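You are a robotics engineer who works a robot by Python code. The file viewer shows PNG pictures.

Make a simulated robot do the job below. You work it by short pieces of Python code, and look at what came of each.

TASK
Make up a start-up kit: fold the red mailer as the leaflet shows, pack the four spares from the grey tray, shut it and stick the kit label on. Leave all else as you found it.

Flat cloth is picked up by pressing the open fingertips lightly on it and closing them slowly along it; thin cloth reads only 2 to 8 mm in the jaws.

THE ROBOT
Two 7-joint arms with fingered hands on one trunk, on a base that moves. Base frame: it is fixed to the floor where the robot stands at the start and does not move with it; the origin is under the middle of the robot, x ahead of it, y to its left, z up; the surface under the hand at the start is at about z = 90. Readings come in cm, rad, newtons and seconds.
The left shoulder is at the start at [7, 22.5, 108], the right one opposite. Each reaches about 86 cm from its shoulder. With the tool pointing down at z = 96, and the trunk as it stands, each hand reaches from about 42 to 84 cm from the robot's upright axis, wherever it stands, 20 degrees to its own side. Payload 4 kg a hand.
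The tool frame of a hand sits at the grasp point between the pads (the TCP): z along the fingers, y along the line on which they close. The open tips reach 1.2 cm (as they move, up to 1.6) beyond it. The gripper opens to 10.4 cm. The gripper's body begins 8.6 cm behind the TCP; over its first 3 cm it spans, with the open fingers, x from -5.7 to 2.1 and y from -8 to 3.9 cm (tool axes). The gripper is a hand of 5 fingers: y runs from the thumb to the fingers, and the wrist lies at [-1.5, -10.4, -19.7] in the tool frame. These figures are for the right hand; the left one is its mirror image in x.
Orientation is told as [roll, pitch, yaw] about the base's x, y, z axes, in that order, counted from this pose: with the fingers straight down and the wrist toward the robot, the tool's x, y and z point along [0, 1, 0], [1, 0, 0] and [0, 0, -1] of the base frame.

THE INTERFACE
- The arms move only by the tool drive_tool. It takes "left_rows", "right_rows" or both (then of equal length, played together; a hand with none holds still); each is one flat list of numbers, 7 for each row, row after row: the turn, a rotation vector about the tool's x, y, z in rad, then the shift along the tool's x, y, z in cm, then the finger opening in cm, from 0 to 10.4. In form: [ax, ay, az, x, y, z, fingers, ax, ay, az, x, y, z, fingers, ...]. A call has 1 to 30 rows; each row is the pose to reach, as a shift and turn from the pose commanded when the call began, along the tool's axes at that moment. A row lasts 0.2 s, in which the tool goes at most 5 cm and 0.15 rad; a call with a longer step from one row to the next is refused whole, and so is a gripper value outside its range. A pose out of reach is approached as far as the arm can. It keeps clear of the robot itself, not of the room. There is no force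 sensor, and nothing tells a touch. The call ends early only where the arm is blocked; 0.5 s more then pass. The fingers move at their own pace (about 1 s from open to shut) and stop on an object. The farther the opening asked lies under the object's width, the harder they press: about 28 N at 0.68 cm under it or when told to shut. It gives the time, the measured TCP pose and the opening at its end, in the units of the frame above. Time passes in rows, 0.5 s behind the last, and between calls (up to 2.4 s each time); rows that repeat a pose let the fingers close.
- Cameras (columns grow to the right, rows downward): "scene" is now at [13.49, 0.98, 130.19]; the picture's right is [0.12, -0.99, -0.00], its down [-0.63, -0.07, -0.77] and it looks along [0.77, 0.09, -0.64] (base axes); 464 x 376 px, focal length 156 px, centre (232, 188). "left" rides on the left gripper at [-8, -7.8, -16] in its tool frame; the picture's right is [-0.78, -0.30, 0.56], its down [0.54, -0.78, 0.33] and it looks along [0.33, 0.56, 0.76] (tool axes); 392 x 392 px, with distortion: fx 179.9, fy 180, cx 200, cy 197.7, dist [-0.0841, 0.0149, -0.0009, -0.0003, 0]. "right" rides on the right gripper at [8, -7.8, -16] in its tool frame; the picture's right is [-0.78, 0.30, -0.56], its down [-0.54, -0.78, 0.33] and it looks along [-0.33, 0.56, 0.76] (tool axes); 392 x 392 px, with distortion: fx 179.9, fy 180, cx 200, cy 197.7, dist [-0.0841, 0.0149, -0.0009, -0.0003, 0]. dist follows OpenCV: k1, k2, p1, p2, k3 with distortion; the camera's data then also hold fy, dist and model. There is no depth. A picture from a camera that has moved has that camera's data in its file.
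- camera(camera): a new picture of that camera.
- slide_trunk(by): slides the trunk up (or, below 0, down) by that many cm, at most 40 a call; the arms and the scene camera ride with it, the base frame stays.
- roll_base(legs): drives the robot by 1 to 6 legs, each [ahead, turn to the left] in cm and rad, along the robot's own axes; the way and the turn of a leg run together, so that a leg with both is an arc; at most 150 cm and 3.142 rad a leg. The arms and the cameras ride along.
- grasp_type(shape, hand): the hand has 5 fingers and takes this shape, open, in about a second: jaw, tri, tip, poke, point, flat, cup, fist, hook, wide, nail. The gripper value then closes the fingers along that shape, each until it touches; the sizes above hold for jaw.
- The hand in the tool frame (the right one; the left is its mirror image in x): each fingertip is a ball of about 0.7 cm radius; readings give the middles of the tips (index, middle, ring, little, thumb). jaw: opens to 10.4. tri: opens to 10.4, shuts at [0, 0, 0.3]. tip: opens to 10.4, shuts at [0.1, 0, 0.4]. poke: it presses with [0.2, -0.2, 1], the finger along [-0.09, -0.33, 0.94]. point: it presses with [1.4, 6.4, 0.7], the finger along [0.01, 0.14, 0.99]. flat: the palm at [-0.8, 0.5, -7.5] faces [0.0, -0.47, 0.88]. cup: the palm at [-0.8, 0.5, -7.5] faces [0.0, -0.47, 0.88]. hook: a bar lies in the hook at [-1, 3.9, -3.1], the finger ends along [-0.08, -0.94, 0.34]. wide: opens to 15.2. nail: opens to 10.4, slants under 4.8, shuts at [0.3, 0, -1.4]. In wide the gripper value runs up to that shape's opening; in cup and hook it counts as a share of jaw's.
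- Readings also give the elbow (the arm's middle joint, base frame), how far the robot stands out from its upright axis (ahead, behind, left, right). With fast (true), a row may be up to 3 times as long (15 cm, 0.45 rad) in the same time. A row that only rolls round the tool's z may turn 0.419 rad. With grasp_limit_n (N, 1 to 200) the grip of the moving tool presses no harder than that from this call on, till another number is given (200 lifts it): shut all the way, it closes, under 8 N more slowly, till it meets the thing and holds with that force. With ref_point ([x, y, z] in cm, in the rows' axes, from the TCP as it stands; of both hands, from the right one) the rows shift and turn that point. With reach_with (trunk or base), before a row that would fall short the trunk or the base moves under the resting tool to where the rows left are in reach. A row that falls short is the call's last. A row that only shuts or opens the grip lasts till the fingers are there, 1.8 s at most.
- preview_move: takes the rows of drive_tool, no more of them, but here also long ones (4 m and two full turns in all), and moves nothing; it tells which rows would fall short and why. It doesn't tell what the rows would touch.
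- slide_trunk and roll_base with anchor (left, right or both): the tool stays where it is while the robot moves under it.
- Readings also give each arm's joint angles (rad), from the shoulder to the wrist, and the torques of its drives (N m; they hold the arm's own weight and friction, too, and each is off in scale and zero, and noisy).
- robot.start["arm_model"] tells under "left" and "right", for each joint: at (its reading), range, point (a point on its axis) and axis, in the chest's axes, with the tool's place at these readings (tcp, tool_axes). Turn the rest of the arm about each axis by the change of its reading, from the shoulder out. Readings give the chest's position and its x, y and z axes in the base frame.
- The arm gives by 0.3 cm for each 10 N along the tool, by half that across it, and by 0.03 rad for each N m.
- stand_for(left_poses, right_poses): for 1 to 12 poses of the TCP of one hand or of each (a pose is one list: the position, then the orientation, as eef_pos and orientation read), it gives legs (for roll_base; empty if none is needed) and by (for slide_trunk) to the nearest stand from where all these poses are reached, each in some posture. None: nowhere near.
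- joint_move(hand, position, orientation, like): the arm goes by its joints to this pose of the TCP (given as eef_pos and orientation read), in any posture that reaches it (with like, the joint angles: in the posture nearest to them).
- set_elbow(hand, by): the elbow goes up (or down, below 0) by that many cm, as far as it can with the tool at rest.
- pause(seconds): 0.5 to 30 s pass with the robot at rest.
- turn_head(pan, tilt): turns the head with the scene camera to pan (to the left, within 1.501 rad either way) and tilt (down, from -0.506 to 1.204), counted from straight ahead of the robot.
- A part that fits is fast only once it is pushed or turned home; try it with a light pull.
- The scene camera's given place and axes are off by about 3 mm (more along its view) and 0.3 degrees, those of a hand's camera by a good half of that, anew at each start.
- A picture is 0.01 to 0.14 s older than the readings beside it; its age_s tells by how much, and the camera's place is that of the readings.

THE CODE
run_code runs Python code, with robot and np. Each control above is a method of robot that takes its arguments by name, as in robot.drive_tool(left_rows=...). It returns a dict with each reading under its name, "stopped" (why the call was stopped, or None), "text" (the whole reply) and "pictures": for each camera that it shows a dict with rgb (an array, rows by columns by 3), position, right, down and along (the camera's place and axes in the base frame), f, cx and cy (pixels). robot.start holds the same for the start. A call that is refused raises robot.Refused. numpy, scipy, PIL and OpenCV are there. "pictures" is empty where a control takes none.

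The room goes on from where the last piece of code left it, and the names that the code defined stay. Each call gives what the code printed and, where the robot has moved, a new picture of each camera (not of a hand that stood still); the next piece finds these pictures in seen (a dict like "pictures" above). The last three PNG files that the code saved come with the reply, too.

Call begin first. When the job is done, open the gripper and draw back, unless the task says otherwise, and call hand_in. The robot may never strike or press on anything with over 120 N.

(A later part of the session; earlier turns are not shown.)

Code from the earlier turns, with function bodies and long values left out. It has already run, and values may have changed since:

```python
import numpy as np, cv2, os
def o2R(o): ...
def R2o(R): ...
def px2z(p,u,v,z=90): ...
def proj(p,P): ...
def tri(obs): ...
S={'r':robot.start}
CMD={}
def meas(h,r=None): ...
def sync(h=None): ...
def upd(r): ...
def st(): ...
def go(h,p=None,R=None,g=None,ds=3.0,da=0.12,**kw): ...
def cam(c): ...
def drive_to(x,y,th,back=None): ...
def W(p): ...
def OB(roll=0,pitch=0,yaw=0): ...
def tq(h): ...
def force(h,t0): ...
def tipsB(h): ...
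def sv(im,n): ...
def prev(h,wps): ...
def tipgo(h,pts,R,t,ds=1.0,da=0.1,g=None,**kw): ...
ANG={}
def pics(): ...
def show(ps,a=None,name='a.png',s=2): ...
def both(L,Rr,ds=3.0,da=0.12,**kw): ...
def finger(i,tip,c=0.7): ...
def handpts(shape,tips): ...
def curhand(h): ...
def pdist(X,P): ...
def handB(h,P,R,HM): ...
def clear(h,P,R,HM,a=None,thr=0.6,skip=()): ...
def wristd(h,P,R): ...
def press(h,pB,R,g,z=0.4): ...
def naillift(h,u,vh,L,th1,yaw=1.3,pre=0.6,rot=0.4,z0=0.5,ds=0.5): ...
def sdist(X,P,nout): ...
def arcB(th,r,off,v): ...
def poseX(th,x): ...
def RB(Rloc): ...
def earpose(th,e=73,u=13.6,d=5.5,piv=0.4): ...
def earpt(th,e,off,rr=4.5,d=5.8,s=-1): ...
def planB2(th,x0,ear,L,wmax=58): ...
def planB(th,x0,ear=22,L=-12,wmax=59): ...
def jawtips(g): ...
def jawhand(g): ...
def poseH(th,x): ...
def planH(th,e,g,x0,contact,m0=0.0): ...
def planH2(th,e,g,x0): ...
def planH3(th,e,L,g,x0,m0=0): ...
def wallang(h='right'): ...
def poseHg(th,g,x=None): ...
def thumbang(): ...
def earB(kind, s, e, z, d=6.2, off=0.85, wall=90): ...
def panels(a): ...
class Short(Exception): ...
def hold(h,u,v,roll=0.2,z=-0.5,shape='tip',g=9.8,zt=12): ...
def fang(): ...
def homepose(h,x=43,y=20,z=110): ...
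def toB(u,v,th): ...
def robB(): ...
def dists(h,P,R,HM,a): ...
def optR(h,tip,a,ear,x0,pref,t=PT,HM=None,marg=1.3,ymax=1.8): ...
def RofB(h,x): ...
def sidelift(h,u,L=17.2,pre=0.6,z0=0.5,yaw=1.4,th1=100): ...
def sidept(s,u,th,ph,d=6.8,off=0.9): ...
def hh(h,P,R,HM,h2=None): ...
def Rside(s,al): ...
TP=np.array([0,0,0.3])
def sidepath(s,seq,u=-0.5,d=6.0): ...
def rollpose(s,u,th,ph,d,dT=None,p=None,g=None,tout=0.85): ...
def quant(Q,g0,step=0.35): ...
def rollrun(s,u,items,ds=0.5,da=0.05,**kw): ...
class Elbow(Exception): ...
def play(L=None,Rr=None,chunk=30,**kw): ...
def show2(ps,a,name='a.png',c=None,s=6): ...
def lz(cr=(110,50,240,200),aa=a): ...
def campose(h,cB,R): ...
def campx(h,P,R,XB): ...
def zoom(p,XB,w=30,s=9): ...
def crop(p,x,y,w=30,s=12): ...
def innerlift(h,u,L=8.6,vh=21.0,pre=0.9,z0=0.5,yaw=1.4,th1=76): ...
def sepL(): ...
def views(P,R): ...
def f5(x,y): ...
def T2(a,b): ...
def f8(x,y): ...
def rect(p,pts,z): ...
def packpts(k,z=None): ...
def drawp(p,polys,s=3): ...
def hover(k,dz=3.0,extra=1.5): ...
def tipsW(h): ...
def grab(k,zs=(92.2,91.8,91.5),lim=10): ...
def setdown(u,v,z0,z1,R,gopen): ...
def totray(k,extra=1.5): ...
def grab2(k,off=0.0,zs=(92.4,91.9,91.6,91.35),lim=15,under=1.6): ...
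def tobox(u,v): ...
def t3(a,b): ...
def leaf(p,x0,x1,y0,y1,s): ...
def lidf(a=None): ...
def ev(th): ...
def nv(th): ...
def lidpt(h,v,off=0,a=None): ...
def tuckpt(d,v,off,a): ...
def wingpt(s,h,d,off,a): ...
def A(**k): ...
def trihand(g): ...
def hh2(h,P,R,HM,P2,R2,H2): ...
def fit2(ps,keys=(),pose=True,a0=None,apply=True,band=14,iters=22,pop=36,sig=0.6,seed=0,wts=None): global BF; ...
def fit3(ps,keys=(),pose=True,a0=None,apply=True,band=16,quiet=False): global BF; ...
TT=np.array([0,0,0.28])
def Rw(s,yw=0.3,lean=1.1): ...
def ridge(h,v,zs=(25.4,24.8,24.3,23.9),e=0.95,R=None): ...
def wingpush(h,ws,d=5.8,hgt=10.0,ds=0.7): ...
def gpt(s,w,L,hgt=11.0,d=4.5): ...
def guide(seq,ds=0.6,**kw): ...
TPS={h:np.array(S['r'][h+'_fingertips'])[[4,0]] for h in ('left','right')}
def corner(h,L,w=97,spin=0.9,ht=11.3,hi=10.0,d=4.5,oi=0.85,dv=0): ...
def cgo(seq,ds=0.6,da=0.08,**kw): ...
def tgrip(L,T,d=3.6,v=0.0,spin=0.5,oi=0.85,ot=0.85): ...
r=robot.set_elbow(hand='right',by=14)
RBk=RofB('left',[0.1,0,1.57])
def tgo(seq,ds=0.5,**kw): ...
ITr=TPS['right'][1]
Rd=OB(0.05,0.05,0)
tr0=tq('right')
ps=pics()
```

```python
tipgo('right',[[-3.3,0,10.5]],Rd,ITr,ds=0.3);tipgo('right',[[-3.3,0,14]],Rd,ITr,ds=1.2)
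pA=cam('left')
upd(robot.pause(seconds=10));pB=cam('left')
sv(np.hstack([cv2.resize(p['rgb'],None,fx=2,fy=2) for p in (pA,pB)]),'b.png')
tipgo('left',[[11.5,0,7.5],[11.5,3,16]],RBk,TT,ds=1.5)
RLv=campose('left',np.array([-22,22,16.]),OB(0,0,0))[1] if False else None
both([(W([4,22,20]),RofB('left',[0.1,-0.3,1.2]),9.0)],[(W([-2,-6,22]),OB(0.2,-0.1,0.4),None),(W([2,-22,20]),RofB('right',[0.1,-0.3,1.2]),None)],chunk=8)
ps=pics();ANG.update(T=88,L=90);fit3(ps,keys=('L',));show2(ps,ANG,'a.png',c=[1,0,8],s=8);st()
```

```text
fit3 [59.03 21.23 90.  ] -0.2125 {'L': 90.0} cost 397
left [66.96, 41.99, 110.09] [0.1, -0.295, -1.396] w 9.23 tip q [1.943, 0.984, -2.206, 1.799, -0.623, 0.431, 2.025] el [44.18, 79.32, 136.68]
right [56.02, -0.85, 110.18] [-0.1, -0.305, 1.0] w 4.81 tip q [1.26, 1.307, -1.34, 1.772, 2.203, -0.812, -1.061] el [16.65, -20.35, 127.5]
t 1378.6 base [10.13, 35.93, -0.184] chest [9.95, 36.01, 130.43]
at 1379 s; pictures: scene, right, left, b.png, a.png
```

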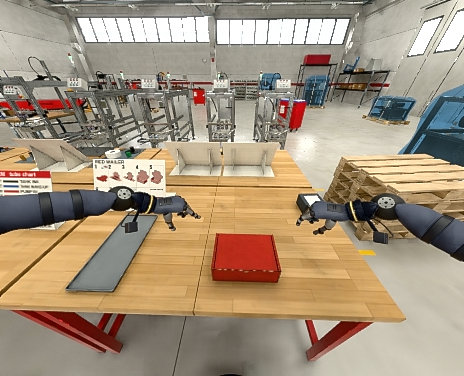

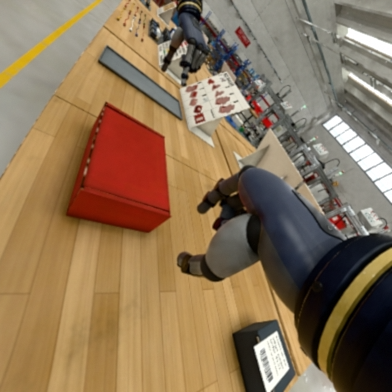

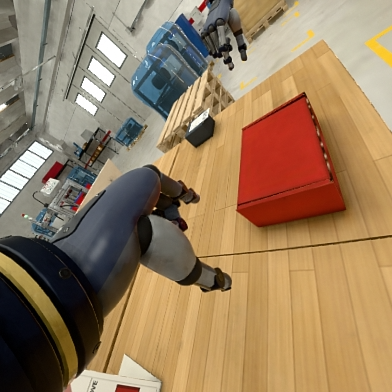

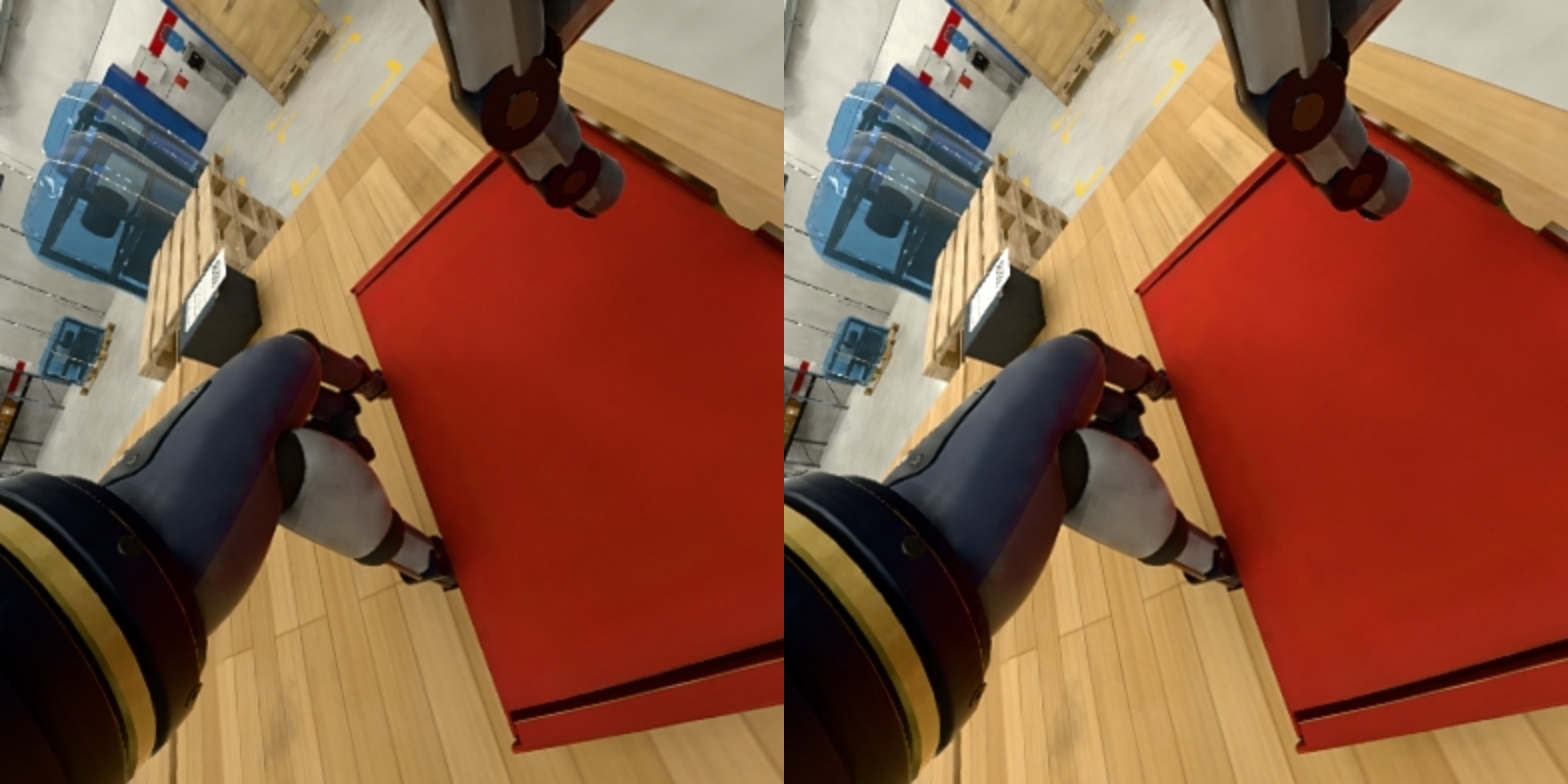

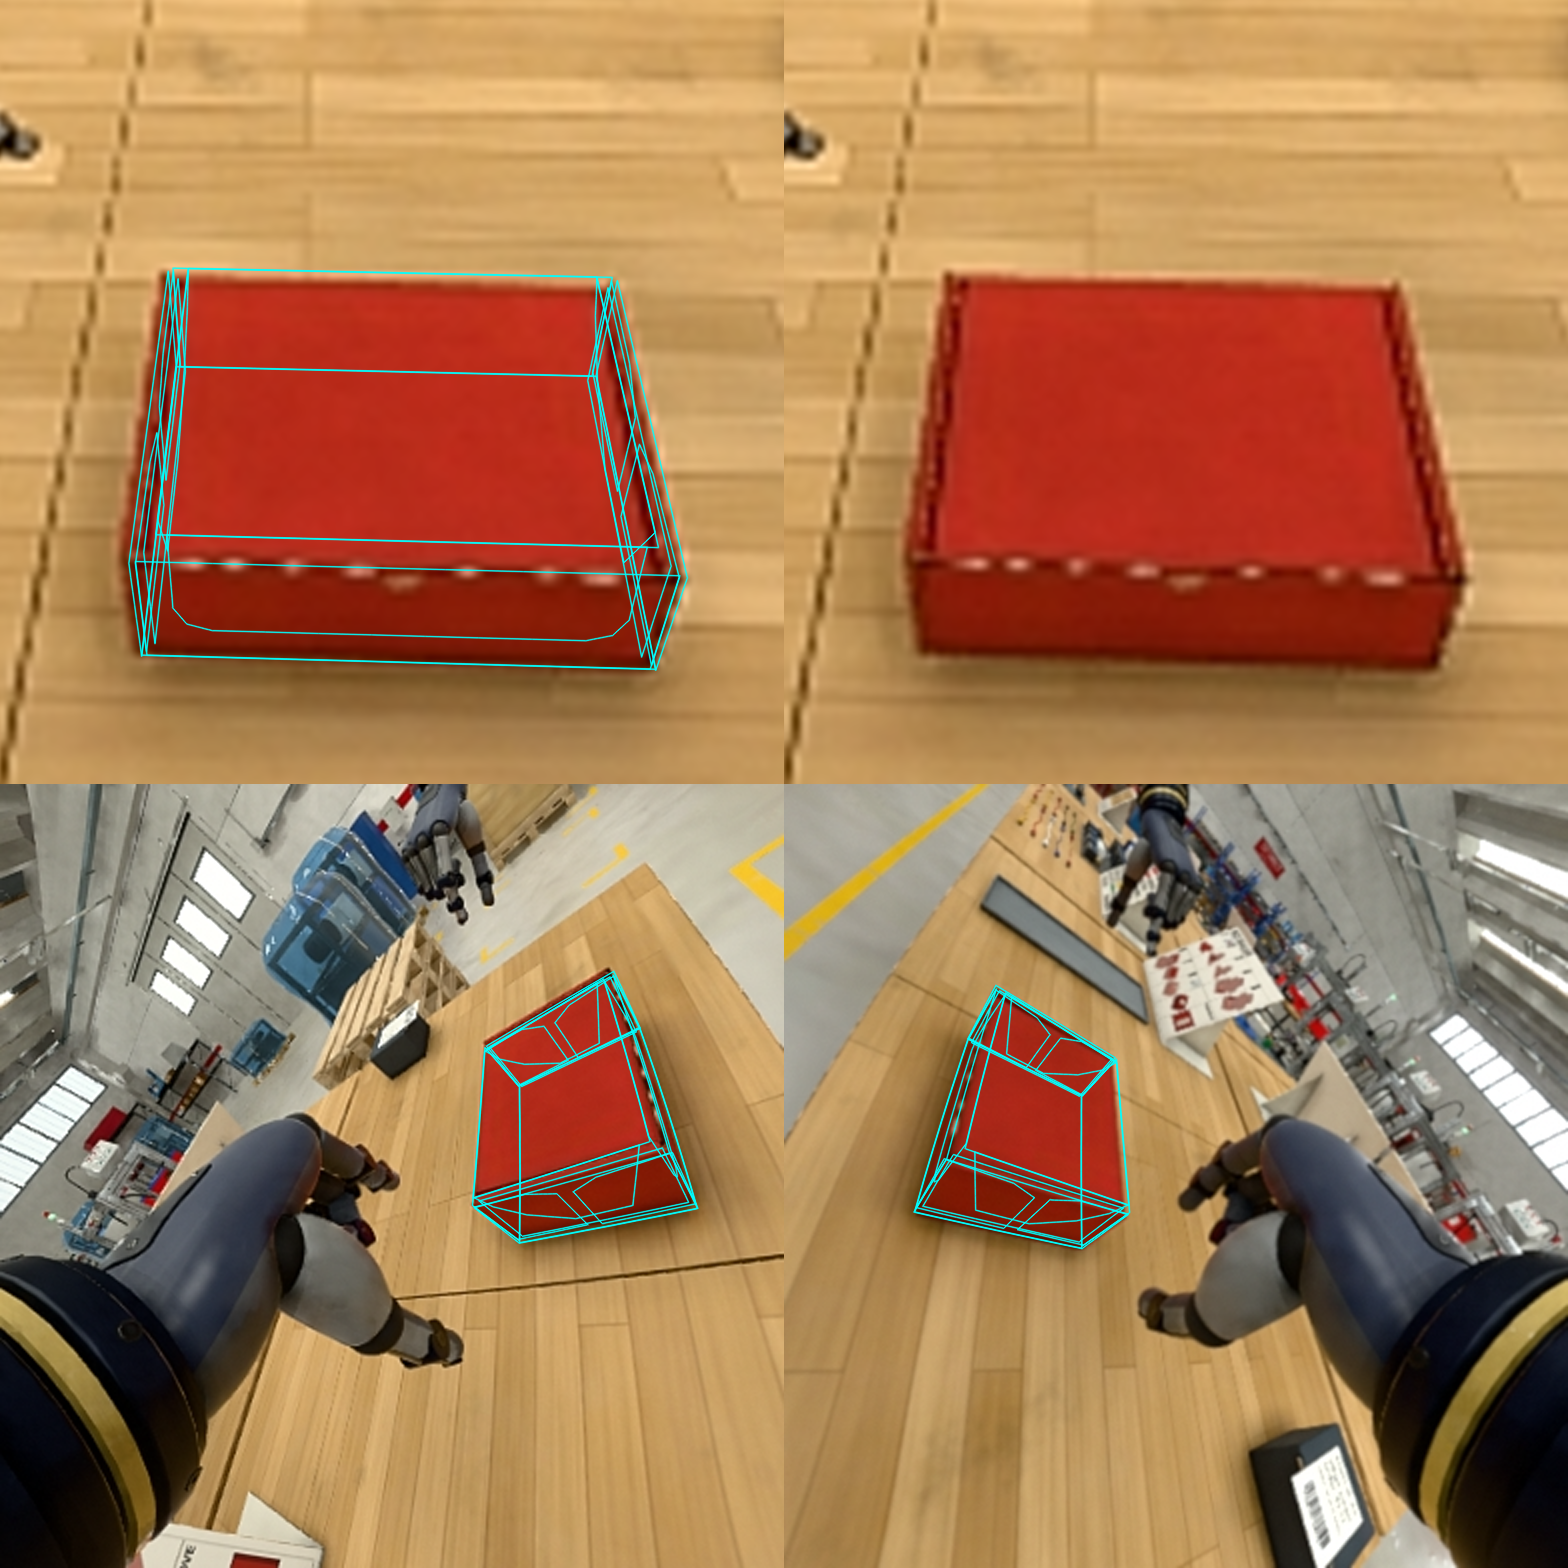

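```python
pl,Rl=homepose('left',x=42,y=24,z=114);pr,Rr_=homepose('right',x=42,y=24,z=114)
both([(pl,Rl,9.0)],[(pr,Rr_,9.0)],chunk=8)
upd(robot.roll_base(legs=[[-6,0]]));sync()
drive_to(1.0,10.0,-0.213,back=False)
upd(robot.roll_base(legs=[[8,0]]));sync();st()
go('right',np.array([66,-26,108.]),o2R([0,-0.3,-0.213]),chunk=8)
d1=cam('right');d0=cam('scene')
sv(cv2.resize(d1['rgb'],None,fx=3,fy=3,interpolation=cv2.INTER_CUBIC),'a.png');st()
```

```text
left [54.64, 22.78, 113.98] [0.004, -0.147, -1.037] w 9.23 tip q [0.335, 0.668, 0.192, 2.311, -1.866, 1.751, 3.005] el [35.11, 46.9, 106.97]
right [43.52, -23.98, 114.14] [0.004, -0.16, 0.565] w 9.35 tip q [1.464, 1.511, -1.41, 2.309, 1.607, -0.812, -0.002] el [5.89, -47.45, 130.47]
t 1396.6 base [7.63, 8.98, -0.236] chest [8.04, 8.88, 130.58]
left [54.69, 22.75, 113.96] [0.004, -0.147, -1.037] w 9.23 tip q [0.332, 0.668, 0.194, 2.313, -1.868, 1.749, 3.004] el [35.04, 47.16, 107.13]
right [66.35, -26.09, 107.96] [-0.003, -0.299, -0.216] w 9.35 tip q [1.297, 0.86, -1.428, 1.819, 0.539, -1.051, 1.173] el [26.01, -42.75, 124.78]
t 1399.3 base [7.61, 8.98, -0.236] chest [8.18, 8.97, 130.64]
at 1399 s; pictures: scene, right, left, a.png
```

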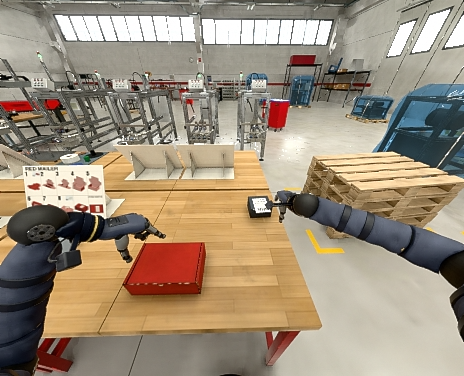

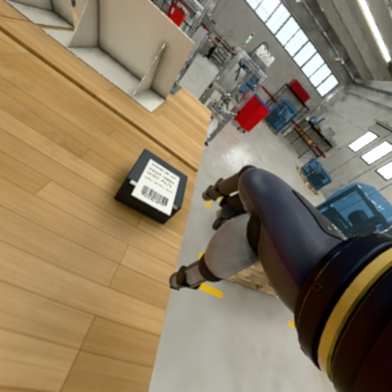

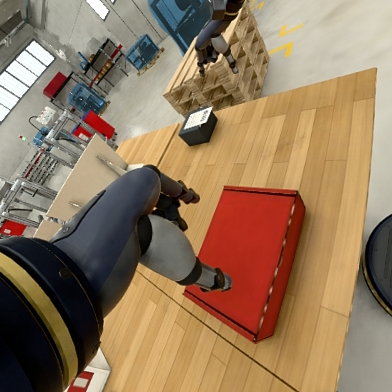

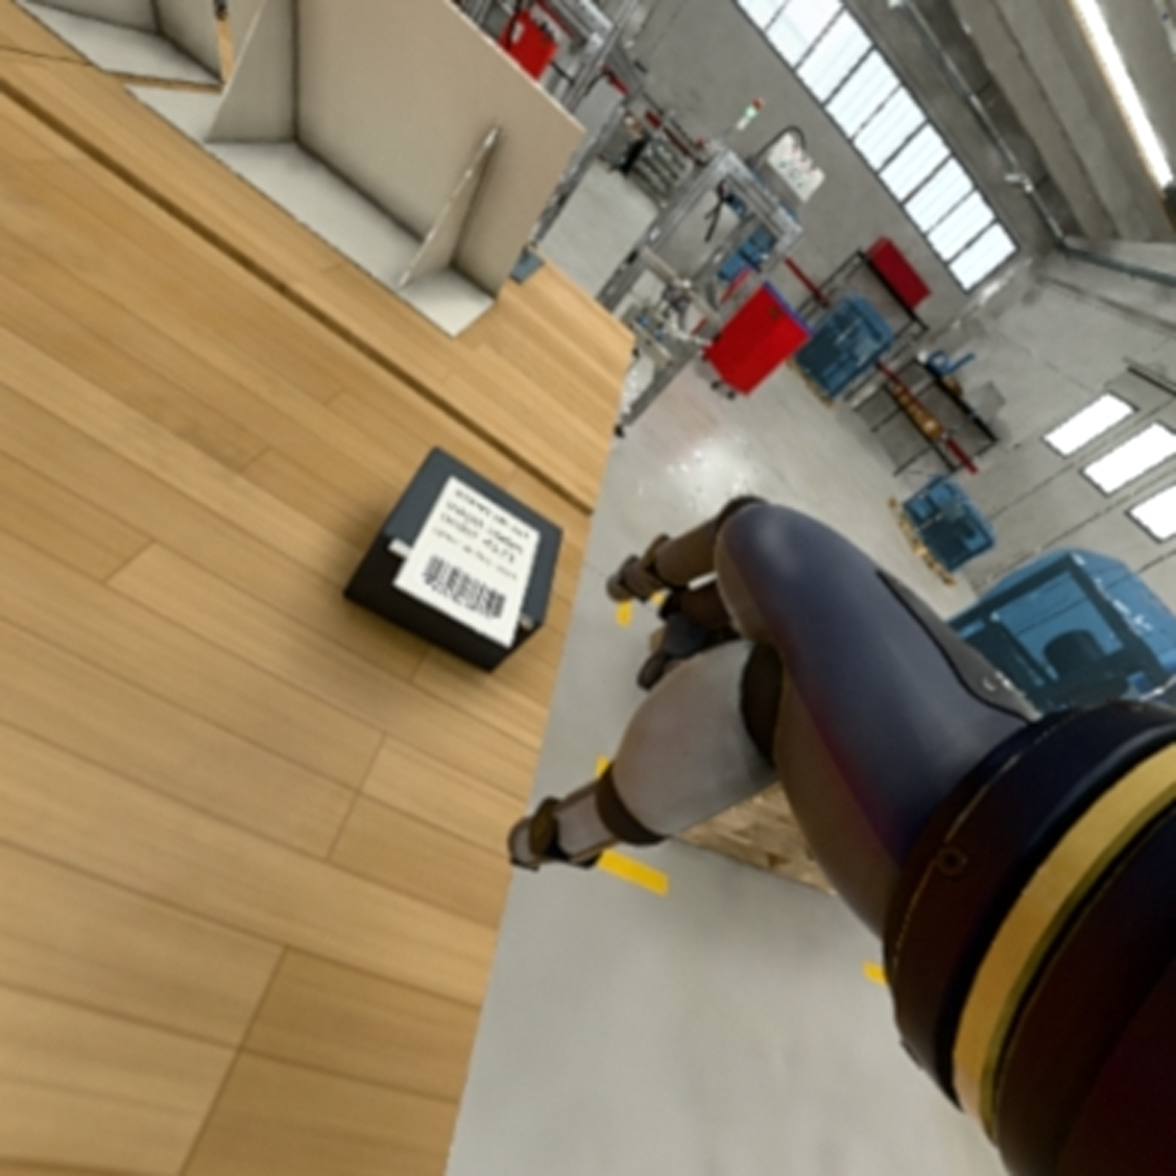

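```python
go('left',CMD['left'][0]+[-2,6,9],chunk=4)
pl,Rl=homepose('left',x=42,y=28,z=122)
r=robot.joint_move(hand='left',position=[float(x) for x in pl],orientation=[float(x) for x in R2o(Rl)],like=[1.52,1.55,-1.216,2.344,1.766,-0.993,0.023]);upd(r);print(r['stopped']);sync();st()
go('right',np.array([80,-33,106.]),o2R([0,-0.15,-0.213]),chunk=6);d2=cam('right')
go('right',np.array([73,-29,98.5]),o2R([0,-0.7,-0.213]),chunk=6);d3=cam('right')
sv(np.hstack([cv2.resize(d['rgb'],None,fx=2.5,fy=2.5,interpolation=cv2.INTER_CUBIC) for d in (d2,d3)]),'a.png');st()
```

```text
TEXT: left hand out of reach, approached as far as the arm can: row 2 (row 2: joint 6, 7 at its end (1 is at the shoulder); short by 0.6 cm and 0.0 rad)
left err [ 1.19 -3.38 -5.18] 0.004
Traceback (most recent call last):
  File "code219", line 1, in <module>
    go('left',CMD['left'][0]+[-2,6,9],chunk=4)
    ~~^^^^^^^^^^^^^^^^^^^^^^^^^^^^^^^^^^^^^^^^
  File "code3", line 57, in go
    return play(Q,None,**kw) if h=='left' else play(None,Q,**kw)
           ~~~~^^^^^^^^^^^^^
  File "code108", line 13, in play
    r=_play(L[i:i+chunk] if L else None,Rr[i:i+chunk] if Rr else None,**kw)
Short: time: 1400.2
left_eef_pos: [53.83, 25.4, 117.8]
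left_orientation: [0.003, -0.15, -1.035]
left_width: 9.23
left_shape: tip
left_fingertips: [[-0.15, 4.67, 0.56], [0.98, -0.42, -4.69], [2.46, -0.74, -5.55], [3.64, -0.81, -6.24], [0.07, -5.31, 0.4]]
left_joint angles: [0.473, 0.567, 0.333, 2.304, -1.81, 2.007, 3.012]
left_joint torques: [9.06, 6.6, 1.42, 0.64, 0.25, -0.95, -0.13]
left_elbow: [38.38, 44.05, 106.71]
left hand out of reach, approached as far as the arm can: row 2 (row 2: joint 6, 7 at its end (1 is at the shoulder); short by 0.6 cm and 0.0 rad)
right_eef_pos: [66.39, -26.05, 107.94]
at 1400 s; pictures: scene, left
```

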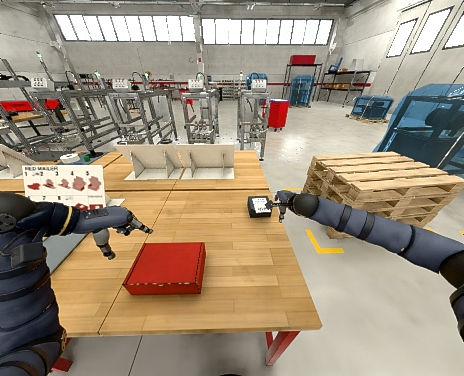

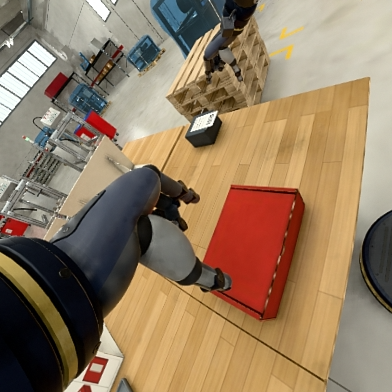

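```python
sync();upd(robot.slide_trunk(by=8));sync()
pl,Rl=homepose('left',x=42,y=28,z=128)
r=robot.joint_move(hand='left',position=[float(x) for x in pl],orientation=[float(x) for x in R2o(Rl)],like=[1.52,1.55,-1.216,2.344,1.766,-0.993,0.023]);upd(r);print(r['stopped']);sync();st()
upd(robot.slide_trunk(by=-10));sync();st()
```

```text
None
left [55.0, 26.41, 128.04] [-0.002, -0.152, -1.034] w 9.23 tip q [1.054, 1.6, -0.78, 2.236, 1.873, -0.988, -0.162] el [28.97, 61.07, 139.27]
right [66.3, -26.07, 115.91] [0.0, -0.296, -0.217] w 9.35 tip q [1.309, 0.86, -1.428, 1.82, 0.552, -1.056, 1.169] el [25.94, -42.8, 132.33]
t 1407.0 base [7.61, 8.98, -0.236] chest [8.23, 8.89, 138.27]
left [54.89, 26.27, 118.08] [0.002, -0.152, -1.037] w 9.23 tip q [1.089, 1.599, -0.819, 2.238, 1.869, -0.984, -0.164] el [29.09, 60.94, 129.43]
right [66.3, -26.04, 106.04] [0.0, -0.297, -0.216] w 9.35 tip q [1.302, 0.86, -1.426, 1.82, 0.546, -1.056, 1.169] el [25.63, -42.86, 122.47]
t 1408.8 base [7.61, 8.98, -0.236] chest [8.1, 8.94, 128.57]
at 1409 s; pictures: scene, right, left
```

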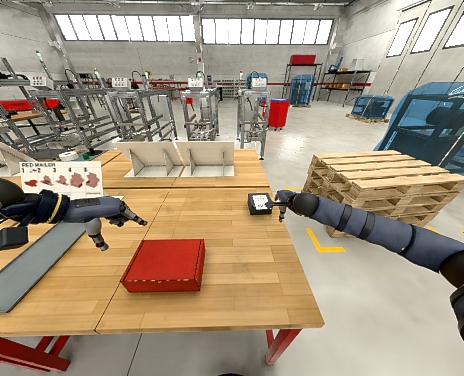

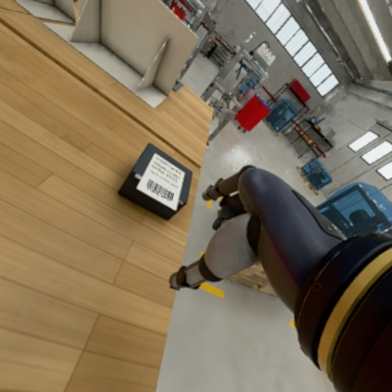

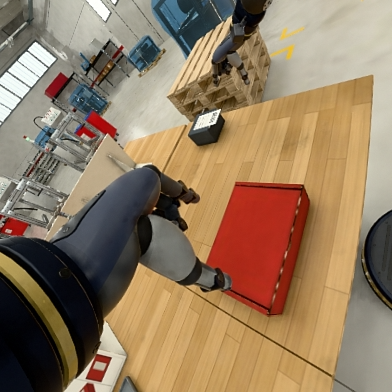

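```python
go('right',np.array([84,-33,105.]),o2R([0,-0.1,-0.213]),chunk=6);d2=cam('right')
go('right',np.array([76,-34,104.]),o2R([0,-0.4,0.2]),chunk=6)
go('right',np.array([74,-35,97.]),o2R([0.3,-0.55,0.0]),chunk=6);d3=cam('right')
sv(np.hstack([cv2.resize(d['rgb'],None,fx=2.5,fy=2.5,interpolation=cv2.INTER_CUBIC) for d in (d2,d3)]),'a.png');st()
```

```text
left [55.04, 26.45, 117.94] [0.002, -0.15, -1.037] w 9.23 tip q [1.091, 1.599, -0.817, 2.236, 1.871, -0.988, -0.164] el [29.17, 61.16, 129.41]
right [73.69, -34.98, 97.0] [0.299, -0.552, 0.001] w 9.35 tip q [0.848, 0.721, -0.895, 1.07, 1.936, -0.354, -0.689] el [24.59, -39.2, 112.19]
t 1414.8 base [7.61, 8.98, -0.236] chest [8.12, 9.0, 128.23]
at 1415 s; pictures: scene, right, a.png
```

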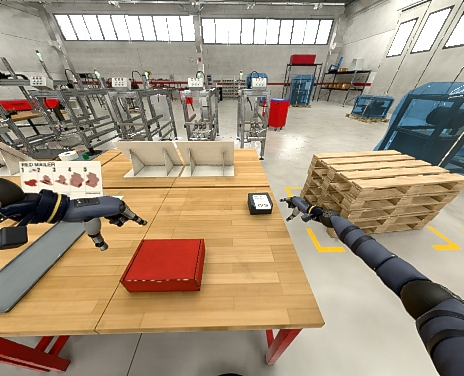

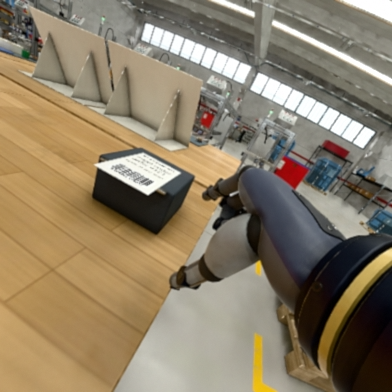

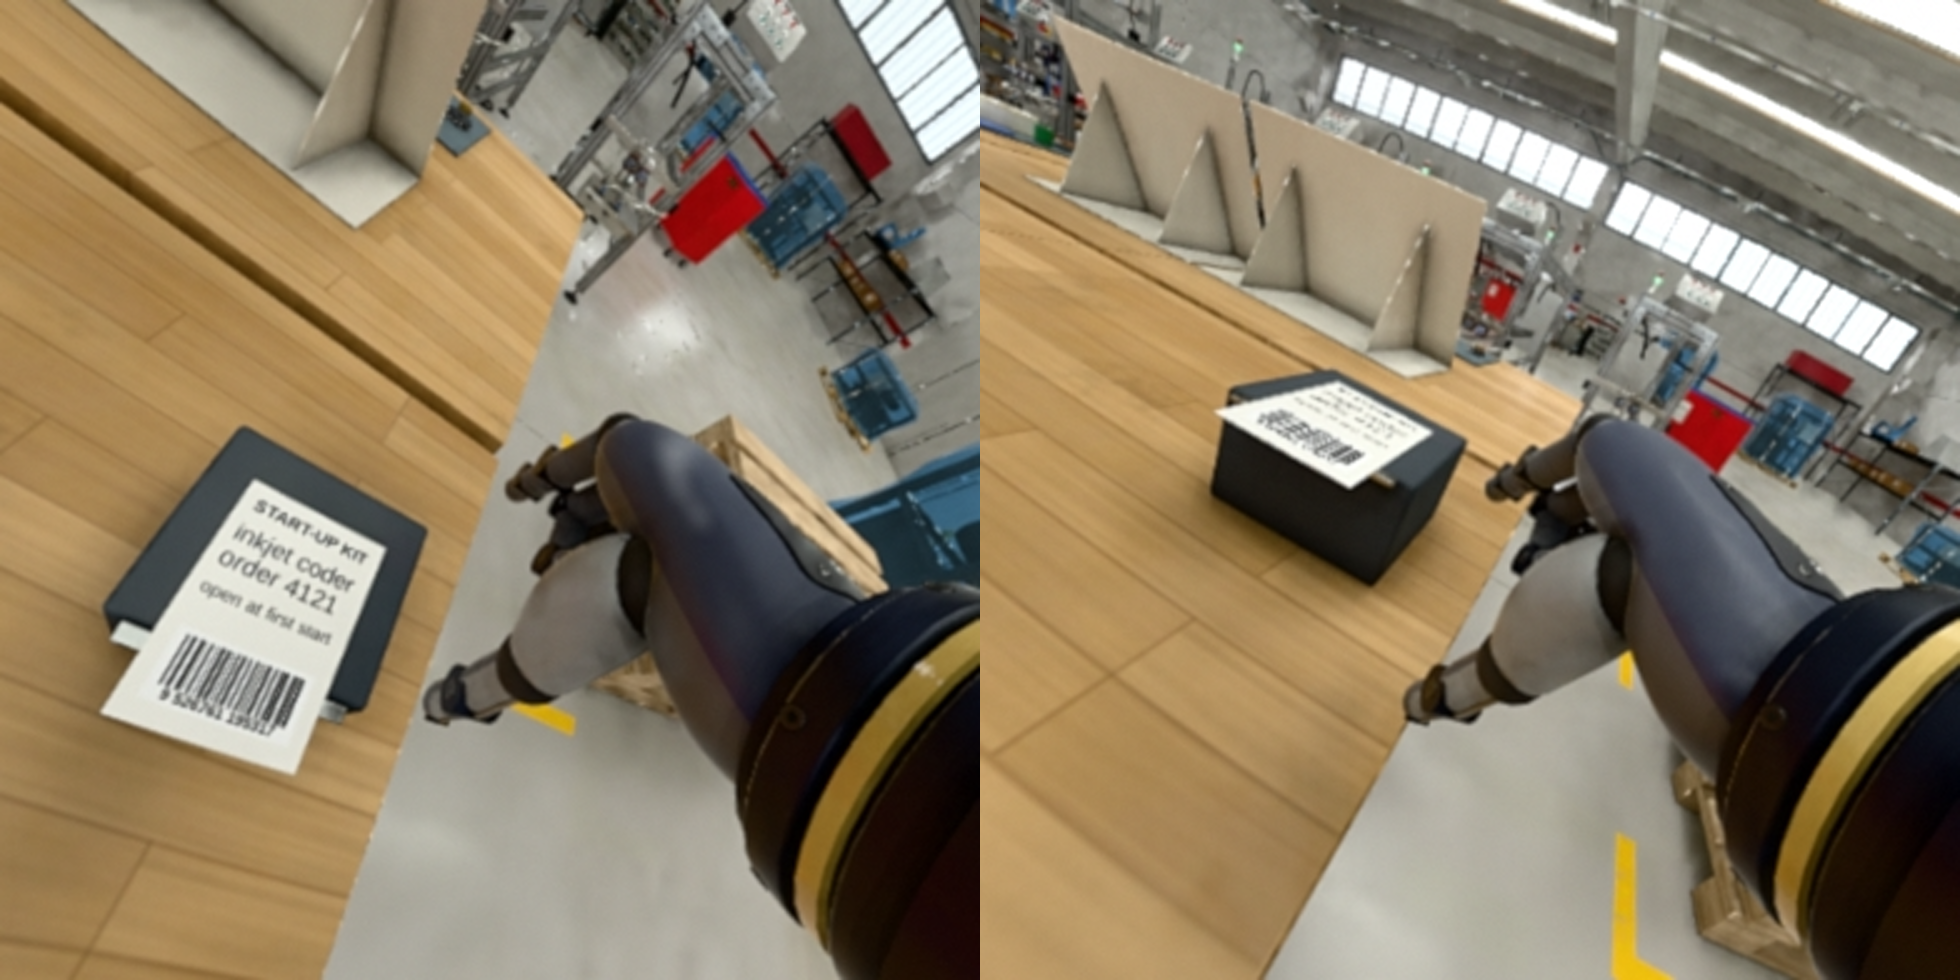

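```python
def T3(a,b,c=None):
    o=[(d2,a[0]/2.5-.3,a[1]/2.5-.3),(d3,(b[0]-980)/2.5-.3,b[1]/2.5-.3)]
    if c: o.append((d1,c[0]/3-.33,c[1]/3-.33))
    X,e=tri(o);return X,np.round(e,2)
LC={}
for n,a,b,c in [('FL',(101,713),(1215,411),(394,584)),('FR',(295,774),(1351,489),(509,647)),('BR',(387,545),(1433,432),(540,534)),('BL',(254,479),(1337,381),(452,477)),('barL',(111,639),(1227,398),None),('barR',(343,722),(1393,487),None),('dBL',(243,425),(1333,370),(437,447)),('dBR',(428,526),(1468,439),(562,526))]:
    X,e=T3(a,b,c);LC[n]=X;print(n,np.round(X,2),e)
print(np.linalg.norm(LC['FL']-LC['FR']),np.linalg.norm(LC['BL']-LC['BR']),np.linalg.norm(LC['FL']-LC['BL']),np.linalg.norm(LC['FR']-LC['BR']))
ax=(LC['BL']+LC['BR']-LC['FL']-LC['FR'])/2;print(ax,np.arctan2(ax[1],ax[0]))
for uv in [(1211,492),(1372,586)]: print(np.round(px2z(d3,(uv[0]-980)/2.5-.3,uv[1]/2.5-.3,90),2))
```

```text
FL [ 76.86 -20.97  97.6 ] [0.1  0.08 0.1 ]
FR [ 75.74 -28.52  97.51] [0.07 0.05 0.08]
BR [ 87.15 -30.29  97.61] [0.11 0.1  0.12]
BL [ 88.07 -22.69  97.72] [0.1  0.1  0.06]
barL [ 79.43 -20.13  97.31] [0.15 0.15]
barR [ 78.04 -30.1   97.37] [0.1 0.1]
dBL [ 91.04 -21.18  97.35] [0.07 0.06 0.09]
dBR [ 89.5  -32.58  97.44] [0.09 0.03 0.12]
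7.635152982434704 7.646736624364036 11.341033782160315 11.546816013805365
[11.30928954 -1.74676907  0.1096977 ] -0.15324341710681966
[ 81.01 -19.23  90.  ]
[ 79.12 -30.94  90.  ]
at 1415 s; pictures: none, as the robot has not moved
```

```python
go('right',np.array([66,-30,104.]),o2R([0,-0.7,-0.15]),chunk=6)
upd(robot.grasp_type(shape='tri',hand='right'));CMD['right'][2]=10.4
go('right',g=3.0);play(None,[list(CMD['right'])]*2)
print(np.round(S['r']['right_fingertips'],2).tolist())
yawL=-0.152;eL=np.array([np.cos(yawL),np.sin(yawL),0]);FC=(LC['FL']+LC['FR'])/2;FC[2]=97.58
RLb=o2R([0,-1.05,yawL]);Pg=FC+1.35*eL-RLb@TP
prev('right',[(Pg-6*eL+[0,0,1],RLb),(Pg,RLb)]);print(wristd('right',Pg,RLb),Pg+RLb@[-1.5,-10.4,-19.7])
go('right',Pg-7*eL+[0,0,3],RLb,ds=2,chunk=4);go('right',Pg-4*eL,ds=1.5,chunk=3)
d4=cam('right');print(np.round(tipsW('right')[[0,1,4]],2).tolist())
LP=np.array([LC[k] for k in ('FL','FR','BR','BL')])
sv(drawp(d4,[LP],3),'a.png');st()
```

```text
[[0.96, 2.31, 0.41], [-0.86, 2.21, 0.38], [-2.47, -0.64, -5.52], [-3.59, -0.86, -6.09], [-0.01, -2.34, 0.34]]
every row is in reach
right fingertips at the last pose, as now bent (base frame): [[78.6, -24.1, 99.4], [78.4, -25.9, 99.4], [71.6, -26.5, 99.8], [70.9, -27.5, 100.0], [76.2, -24.7, 95.5]]
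54.9 [ 55.14519272 -23.01999905  98.51021941]
LOW ELBOW right [16.36, -22.94, 97.09]
Traceback (most recent call last):
  File "code223", line 8, in <module>
    go('right',Pg-7*eL+[0,0,3],RLb,ds=2,chunk=4);go('right',Pg-4*eL,ds=1.5,chunk=3)
    ~~^^^^^^^^^^^^^^^^^^^^^^^^^^^^^^^^^^^^^^^^^^
  File "code3", line 57, in go
    return play(Q,None,**kw) if h=='left' else play(None,Q,**kw)
                                               ~~~~^^^^^^^^^^^^^
  File "code108", line 17, in play
    if z<100.5: raise Elbow(h)
                ^^^^^^^^^^^^^^
Elbow: right
at 1423 s; pictures: scene, right
```

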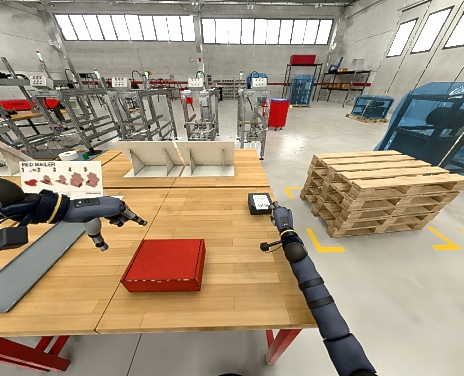

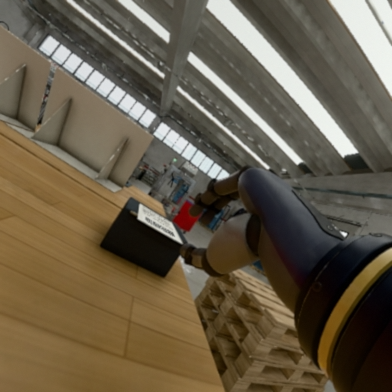

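```python
r=robot.set_elbow(hand='right',by=22);upd(r);print(r['stopped']);sync();st()
go('right',Pg-4*eL,RLb,ds=1.5,chunk=2)
d4=cam('right');print(np.round(tipsW('right')[[0,1,4]],2).tolist())
LP=np.array([LC[k] for k in ('FL','FR','BR','BL')])
sv(drawp(d4,[LP],4)[500:1300,300:1100],'a.png');st()
```

```text
None
left [54.94, 26.46, 118.0] [0.002, -0.15, -1.037] w 9.23 tip q [1.089, 1.599, -0.819, 2.238, 1.869, -0.986, -0.164] el [29.08, 60.57, 129.25]
right [69.14, -25.15, 101.22] [-0.008, -0.989, -0.146] w 2.89 tri q [1.196, 0.78, -1.855, 1.684, -0.754, -1.07, 2.182] el [26.79, -41.14, 118.94]
t 1425.4 base [7.61, 8.98, -0.236] chest [8.07, 8.94, 128.39]
[[75.3, -23.47, 99.51], [74.95, -25.26, 99.44], [72.79, -24.07, 95.53]]
left [54.94, 26.46, 118.02] [0.002, -0.152, -1.037] w 9.23 tip q [1.089, 1.6, -0.819, 2.238, 1.869, -0.984, -0.166] el [29.55, 60.92, 129.75]
right [73.66, -24.19, 97.72] [0.0, -1.045, -0.151] w 2.89 tri q [1.129, 0.609, -1.848, 1.391, -0.866, -1.052, 2.337] el [30.1, -37.37, 115.73]
t 1427.3 base [7.61, 8.98, -0.236] chest [8.06, 8.94, 128.42]
at 1427 s; pictures: scene, right, a.png
```

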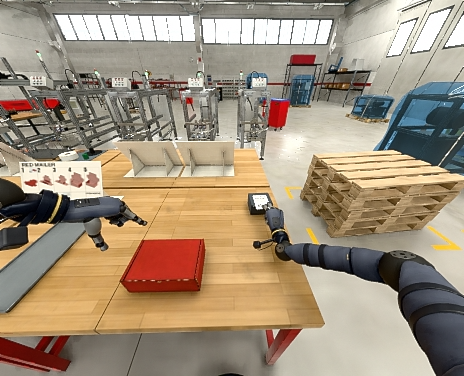

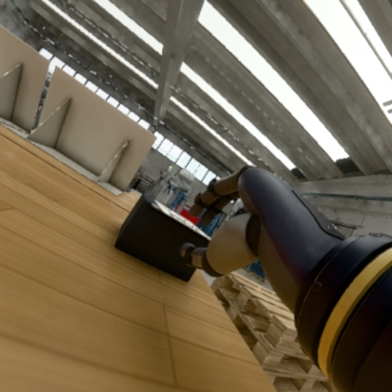

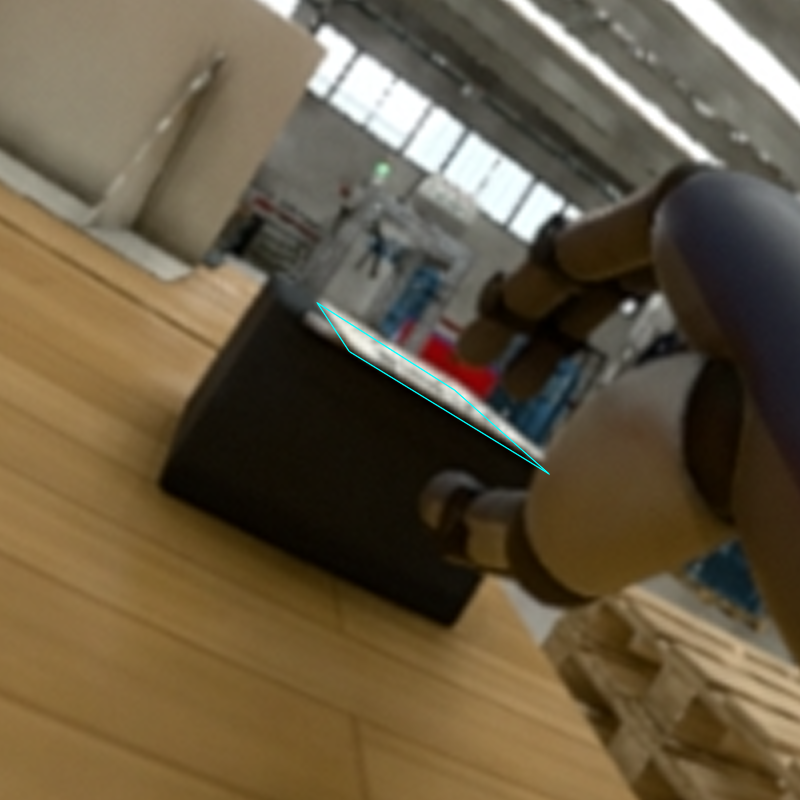

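```python
go('left',np.array([68,-1,108.]),o2R([0,-0.45,-1.35]),chunk=6)
Pg=FC+[0,0,0.1]+1.4*eL-RLb@TP
go('right',Pg,RLb,ds=1.0,chunk=2)
l0=cam('left');print(np.round(tipsW('right')[[0,1,4]],2).tolist())
P,R=CMD['right'][:2]
play(None,[[P,R,0.0]],grasp_limit_n=8);play(None,[[P,R,0.0]]*6)
print(S['r']['right_width'],np.round(tipsW('right')[[0,1,4]],2).tolist(),np.round(S['r']['right_fingertips'],2)[[0,1,4]].tolist())
l1=cam('left');d5=cam('right')
def cz(p,X,w=40,s=9):
    uv=proj(p,[X])[0].astype(int);im=cv2.copyMakeBorder(p['rgb'],80,80,80,80,cv2.BORDER_CONSTANT)
    return cv2.resize(im[uv[1]+80-w:uv[1]+80+w,uv[0]+80-w:uv[0]+80+w],None,fx=s,fy=s,interpolation=cv2.INTER_CUBIC)
X0=FC+4*eL
sv(np.hstack([cz(l0,X0,50,6),cz(l1,X0,50,6),cz(d5,X0,50,6)]),'a.png');st()
```

```text
[[79.13, -23.86, 99.51], [78.78, -25.65, 99.44], [76.62, -24.46, 95.53]]
0.16 [[78.25, -23.98, 98.13], [78.11, -25.62, 98.15], [77.23, -24.67, 96.94]] [[0.8, 0.5, 0.36], [-0.84, 0.57, 0.45], [-0.03, -0.99, 0.17]]
left [67.97, -0.86, 107.9] [-0.006, -0.447, -1.346] w 9.23 tip q [1.019, 0.648, -0.967, 1.604, 1.571, -0.792, -0.475] el [47.91, 41.71, 114.96]
right [77.57, -24.69, 97.88] [-0.001, -1.051, -0.152] w 0.16 tri q [1.155, 0.52, -1.848, 1.215, -0.867, -0.976, 2.405] el [32.55, -35.03, 115.62]
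t 1436.0 base [7.61, 8.98, -0.236] chest [8.2, 8.94, 128.03]
at 1436 s; pictures: scene, right, left, a.png
```

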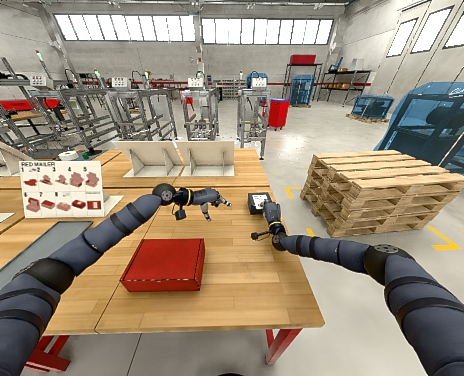

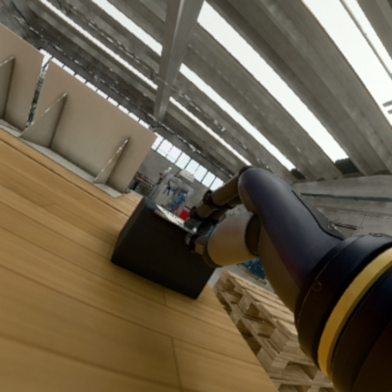

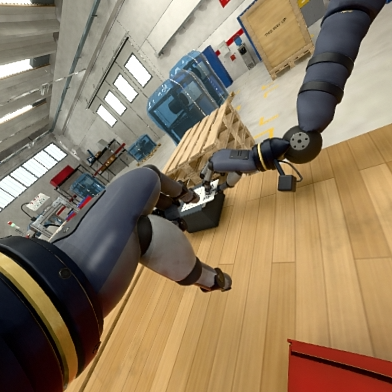

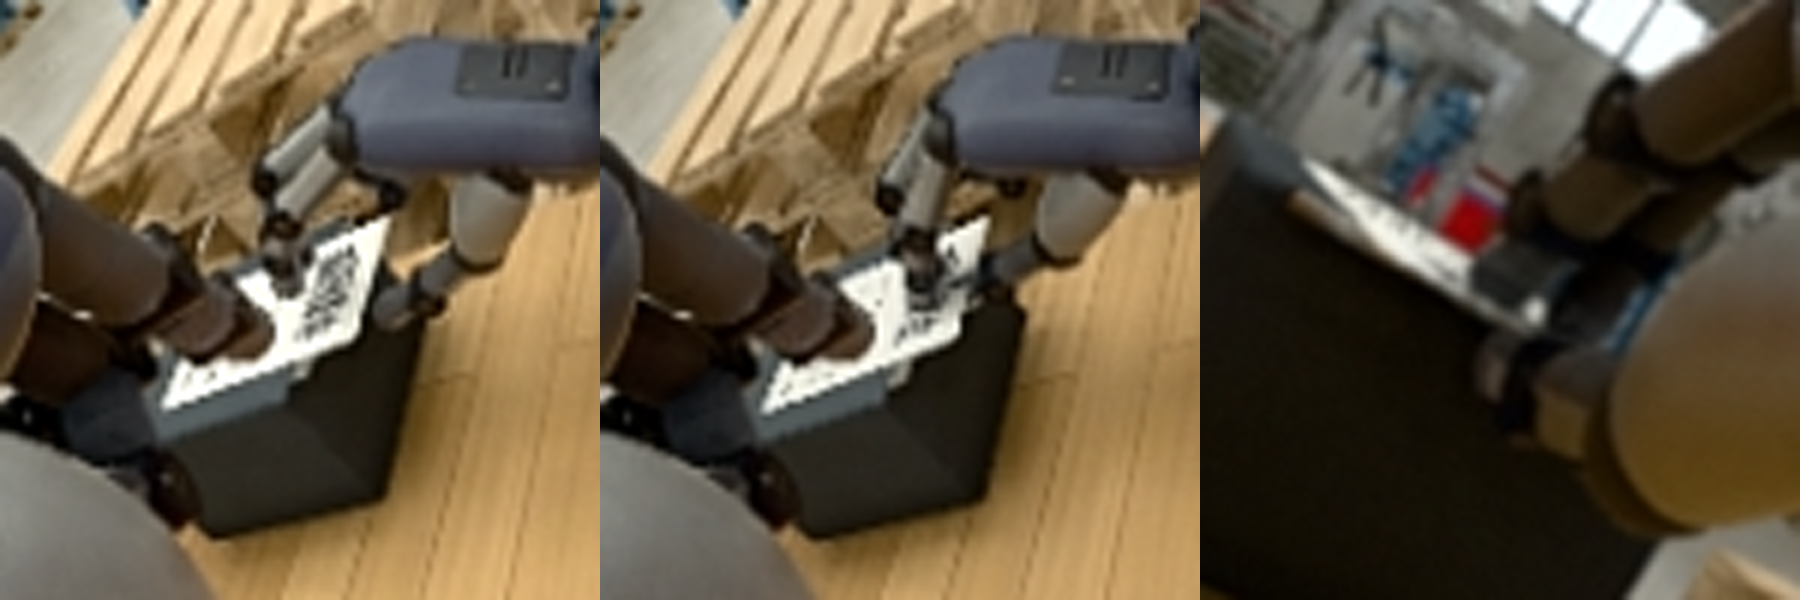

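```python
go('left',np.array([71,-4,106.]),o2R([0,-0.45,-1.0]),chunk=6)
tr0=tq('right');P,R=CMD['right'][:2];ims=[]
for dz,dx in ((0.8,0),(1.8,-0.1),(3.0,-0.3)):
    go('right',P+[0,0,dz]+dx*eL,ds=0.35);F=force('right',tr0)
    print(dz,np.round(meas('right')[0]-P,2),np.round(F,1),S['r']['right_width']);ims.append(cz(cam('left'),X0,55,5))
    if np.linalg.norm(F)>12: break
sv(np.hstack(ims),'a.png')
```

```text
0.8 [0.06 0.22 0.62] [ 1.6  0.3 -2.1] 0.15
1.8 [0.15 0.24 1.69] [ 1.6  0.4 -3.2] 0.12
3.0 [-0.09  0.36  3.02] [ 2.7  0.4 -3.1] 0.0
at 1440 s; pictures: scene, right, left, a.png
```

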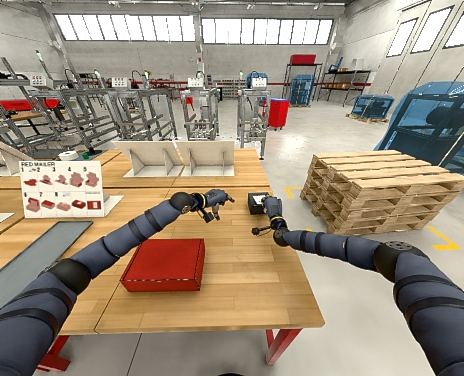

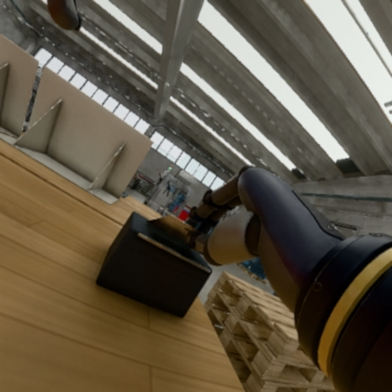

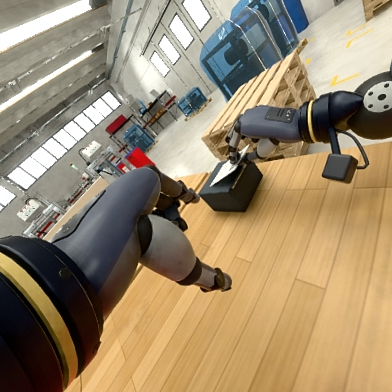

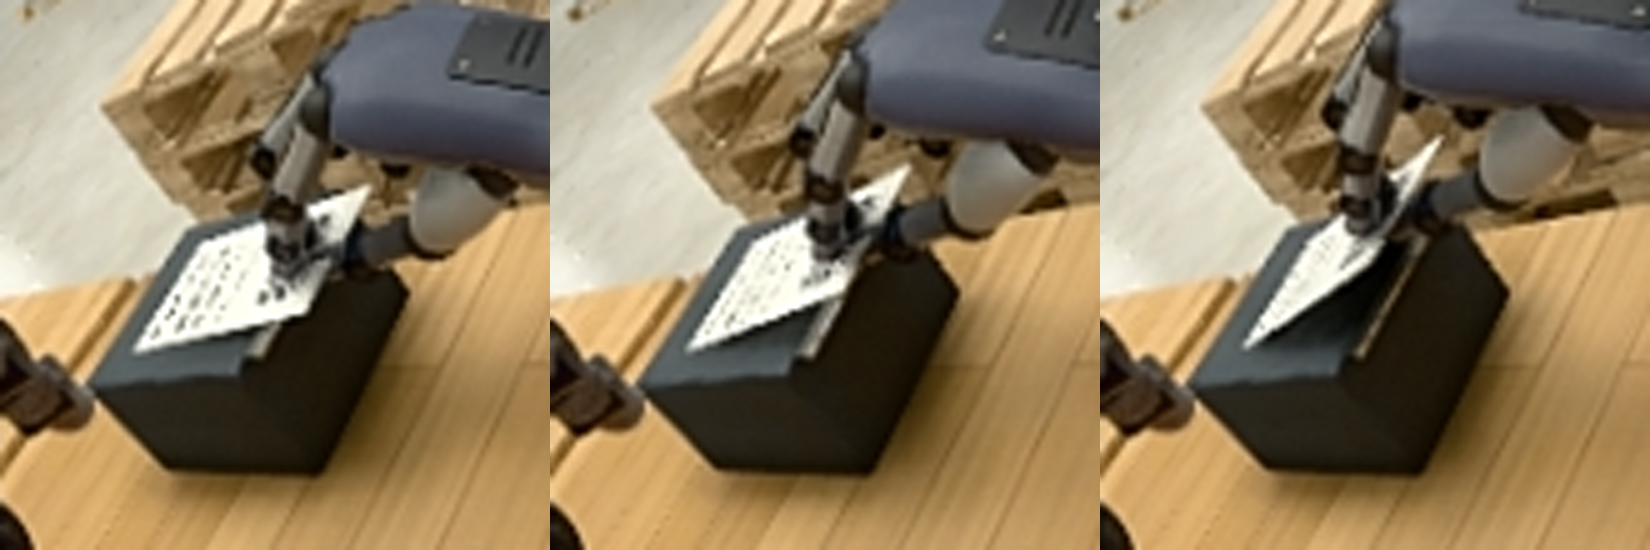

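```python
ims=[]
for dz,dx in ((4.5,0.0),(6.5,0),(9,-0.5)):
    go('right',P+[0,0,dz]+dx*eL,ds=0.5);F=force('right',tr0)
    print(dz,np.round(meas('right')[0]-P,2),np.round(F,1),S['r']['right_width']);ims.append(cz(cam('left'),X0+[0,0,3],55,5))
    if np.linalg.norm(F)>12: break
sv(np.hstack(ims),'a.png');print(np.round(S['r']['right_fingertips'],2)[[0,1,4]].tolist())
```

```text
4.5 [0.1  0.39 4.58] [ 0.9  0.3 -3.2] 0.0
6.5 [0.11 0.17 6.63] [ 1.2  0.2 -3.6] 0.0
9 [-0.36  0.45  8.85] [-0.6  0.3 -3.2] 0.0
[[0.87, 0.44, 0.34], [-0.91, 0.45, 0.36], [-0.01, -0.63, 0.21]]
at 1444 s; pictures: scene, right, a.png
```

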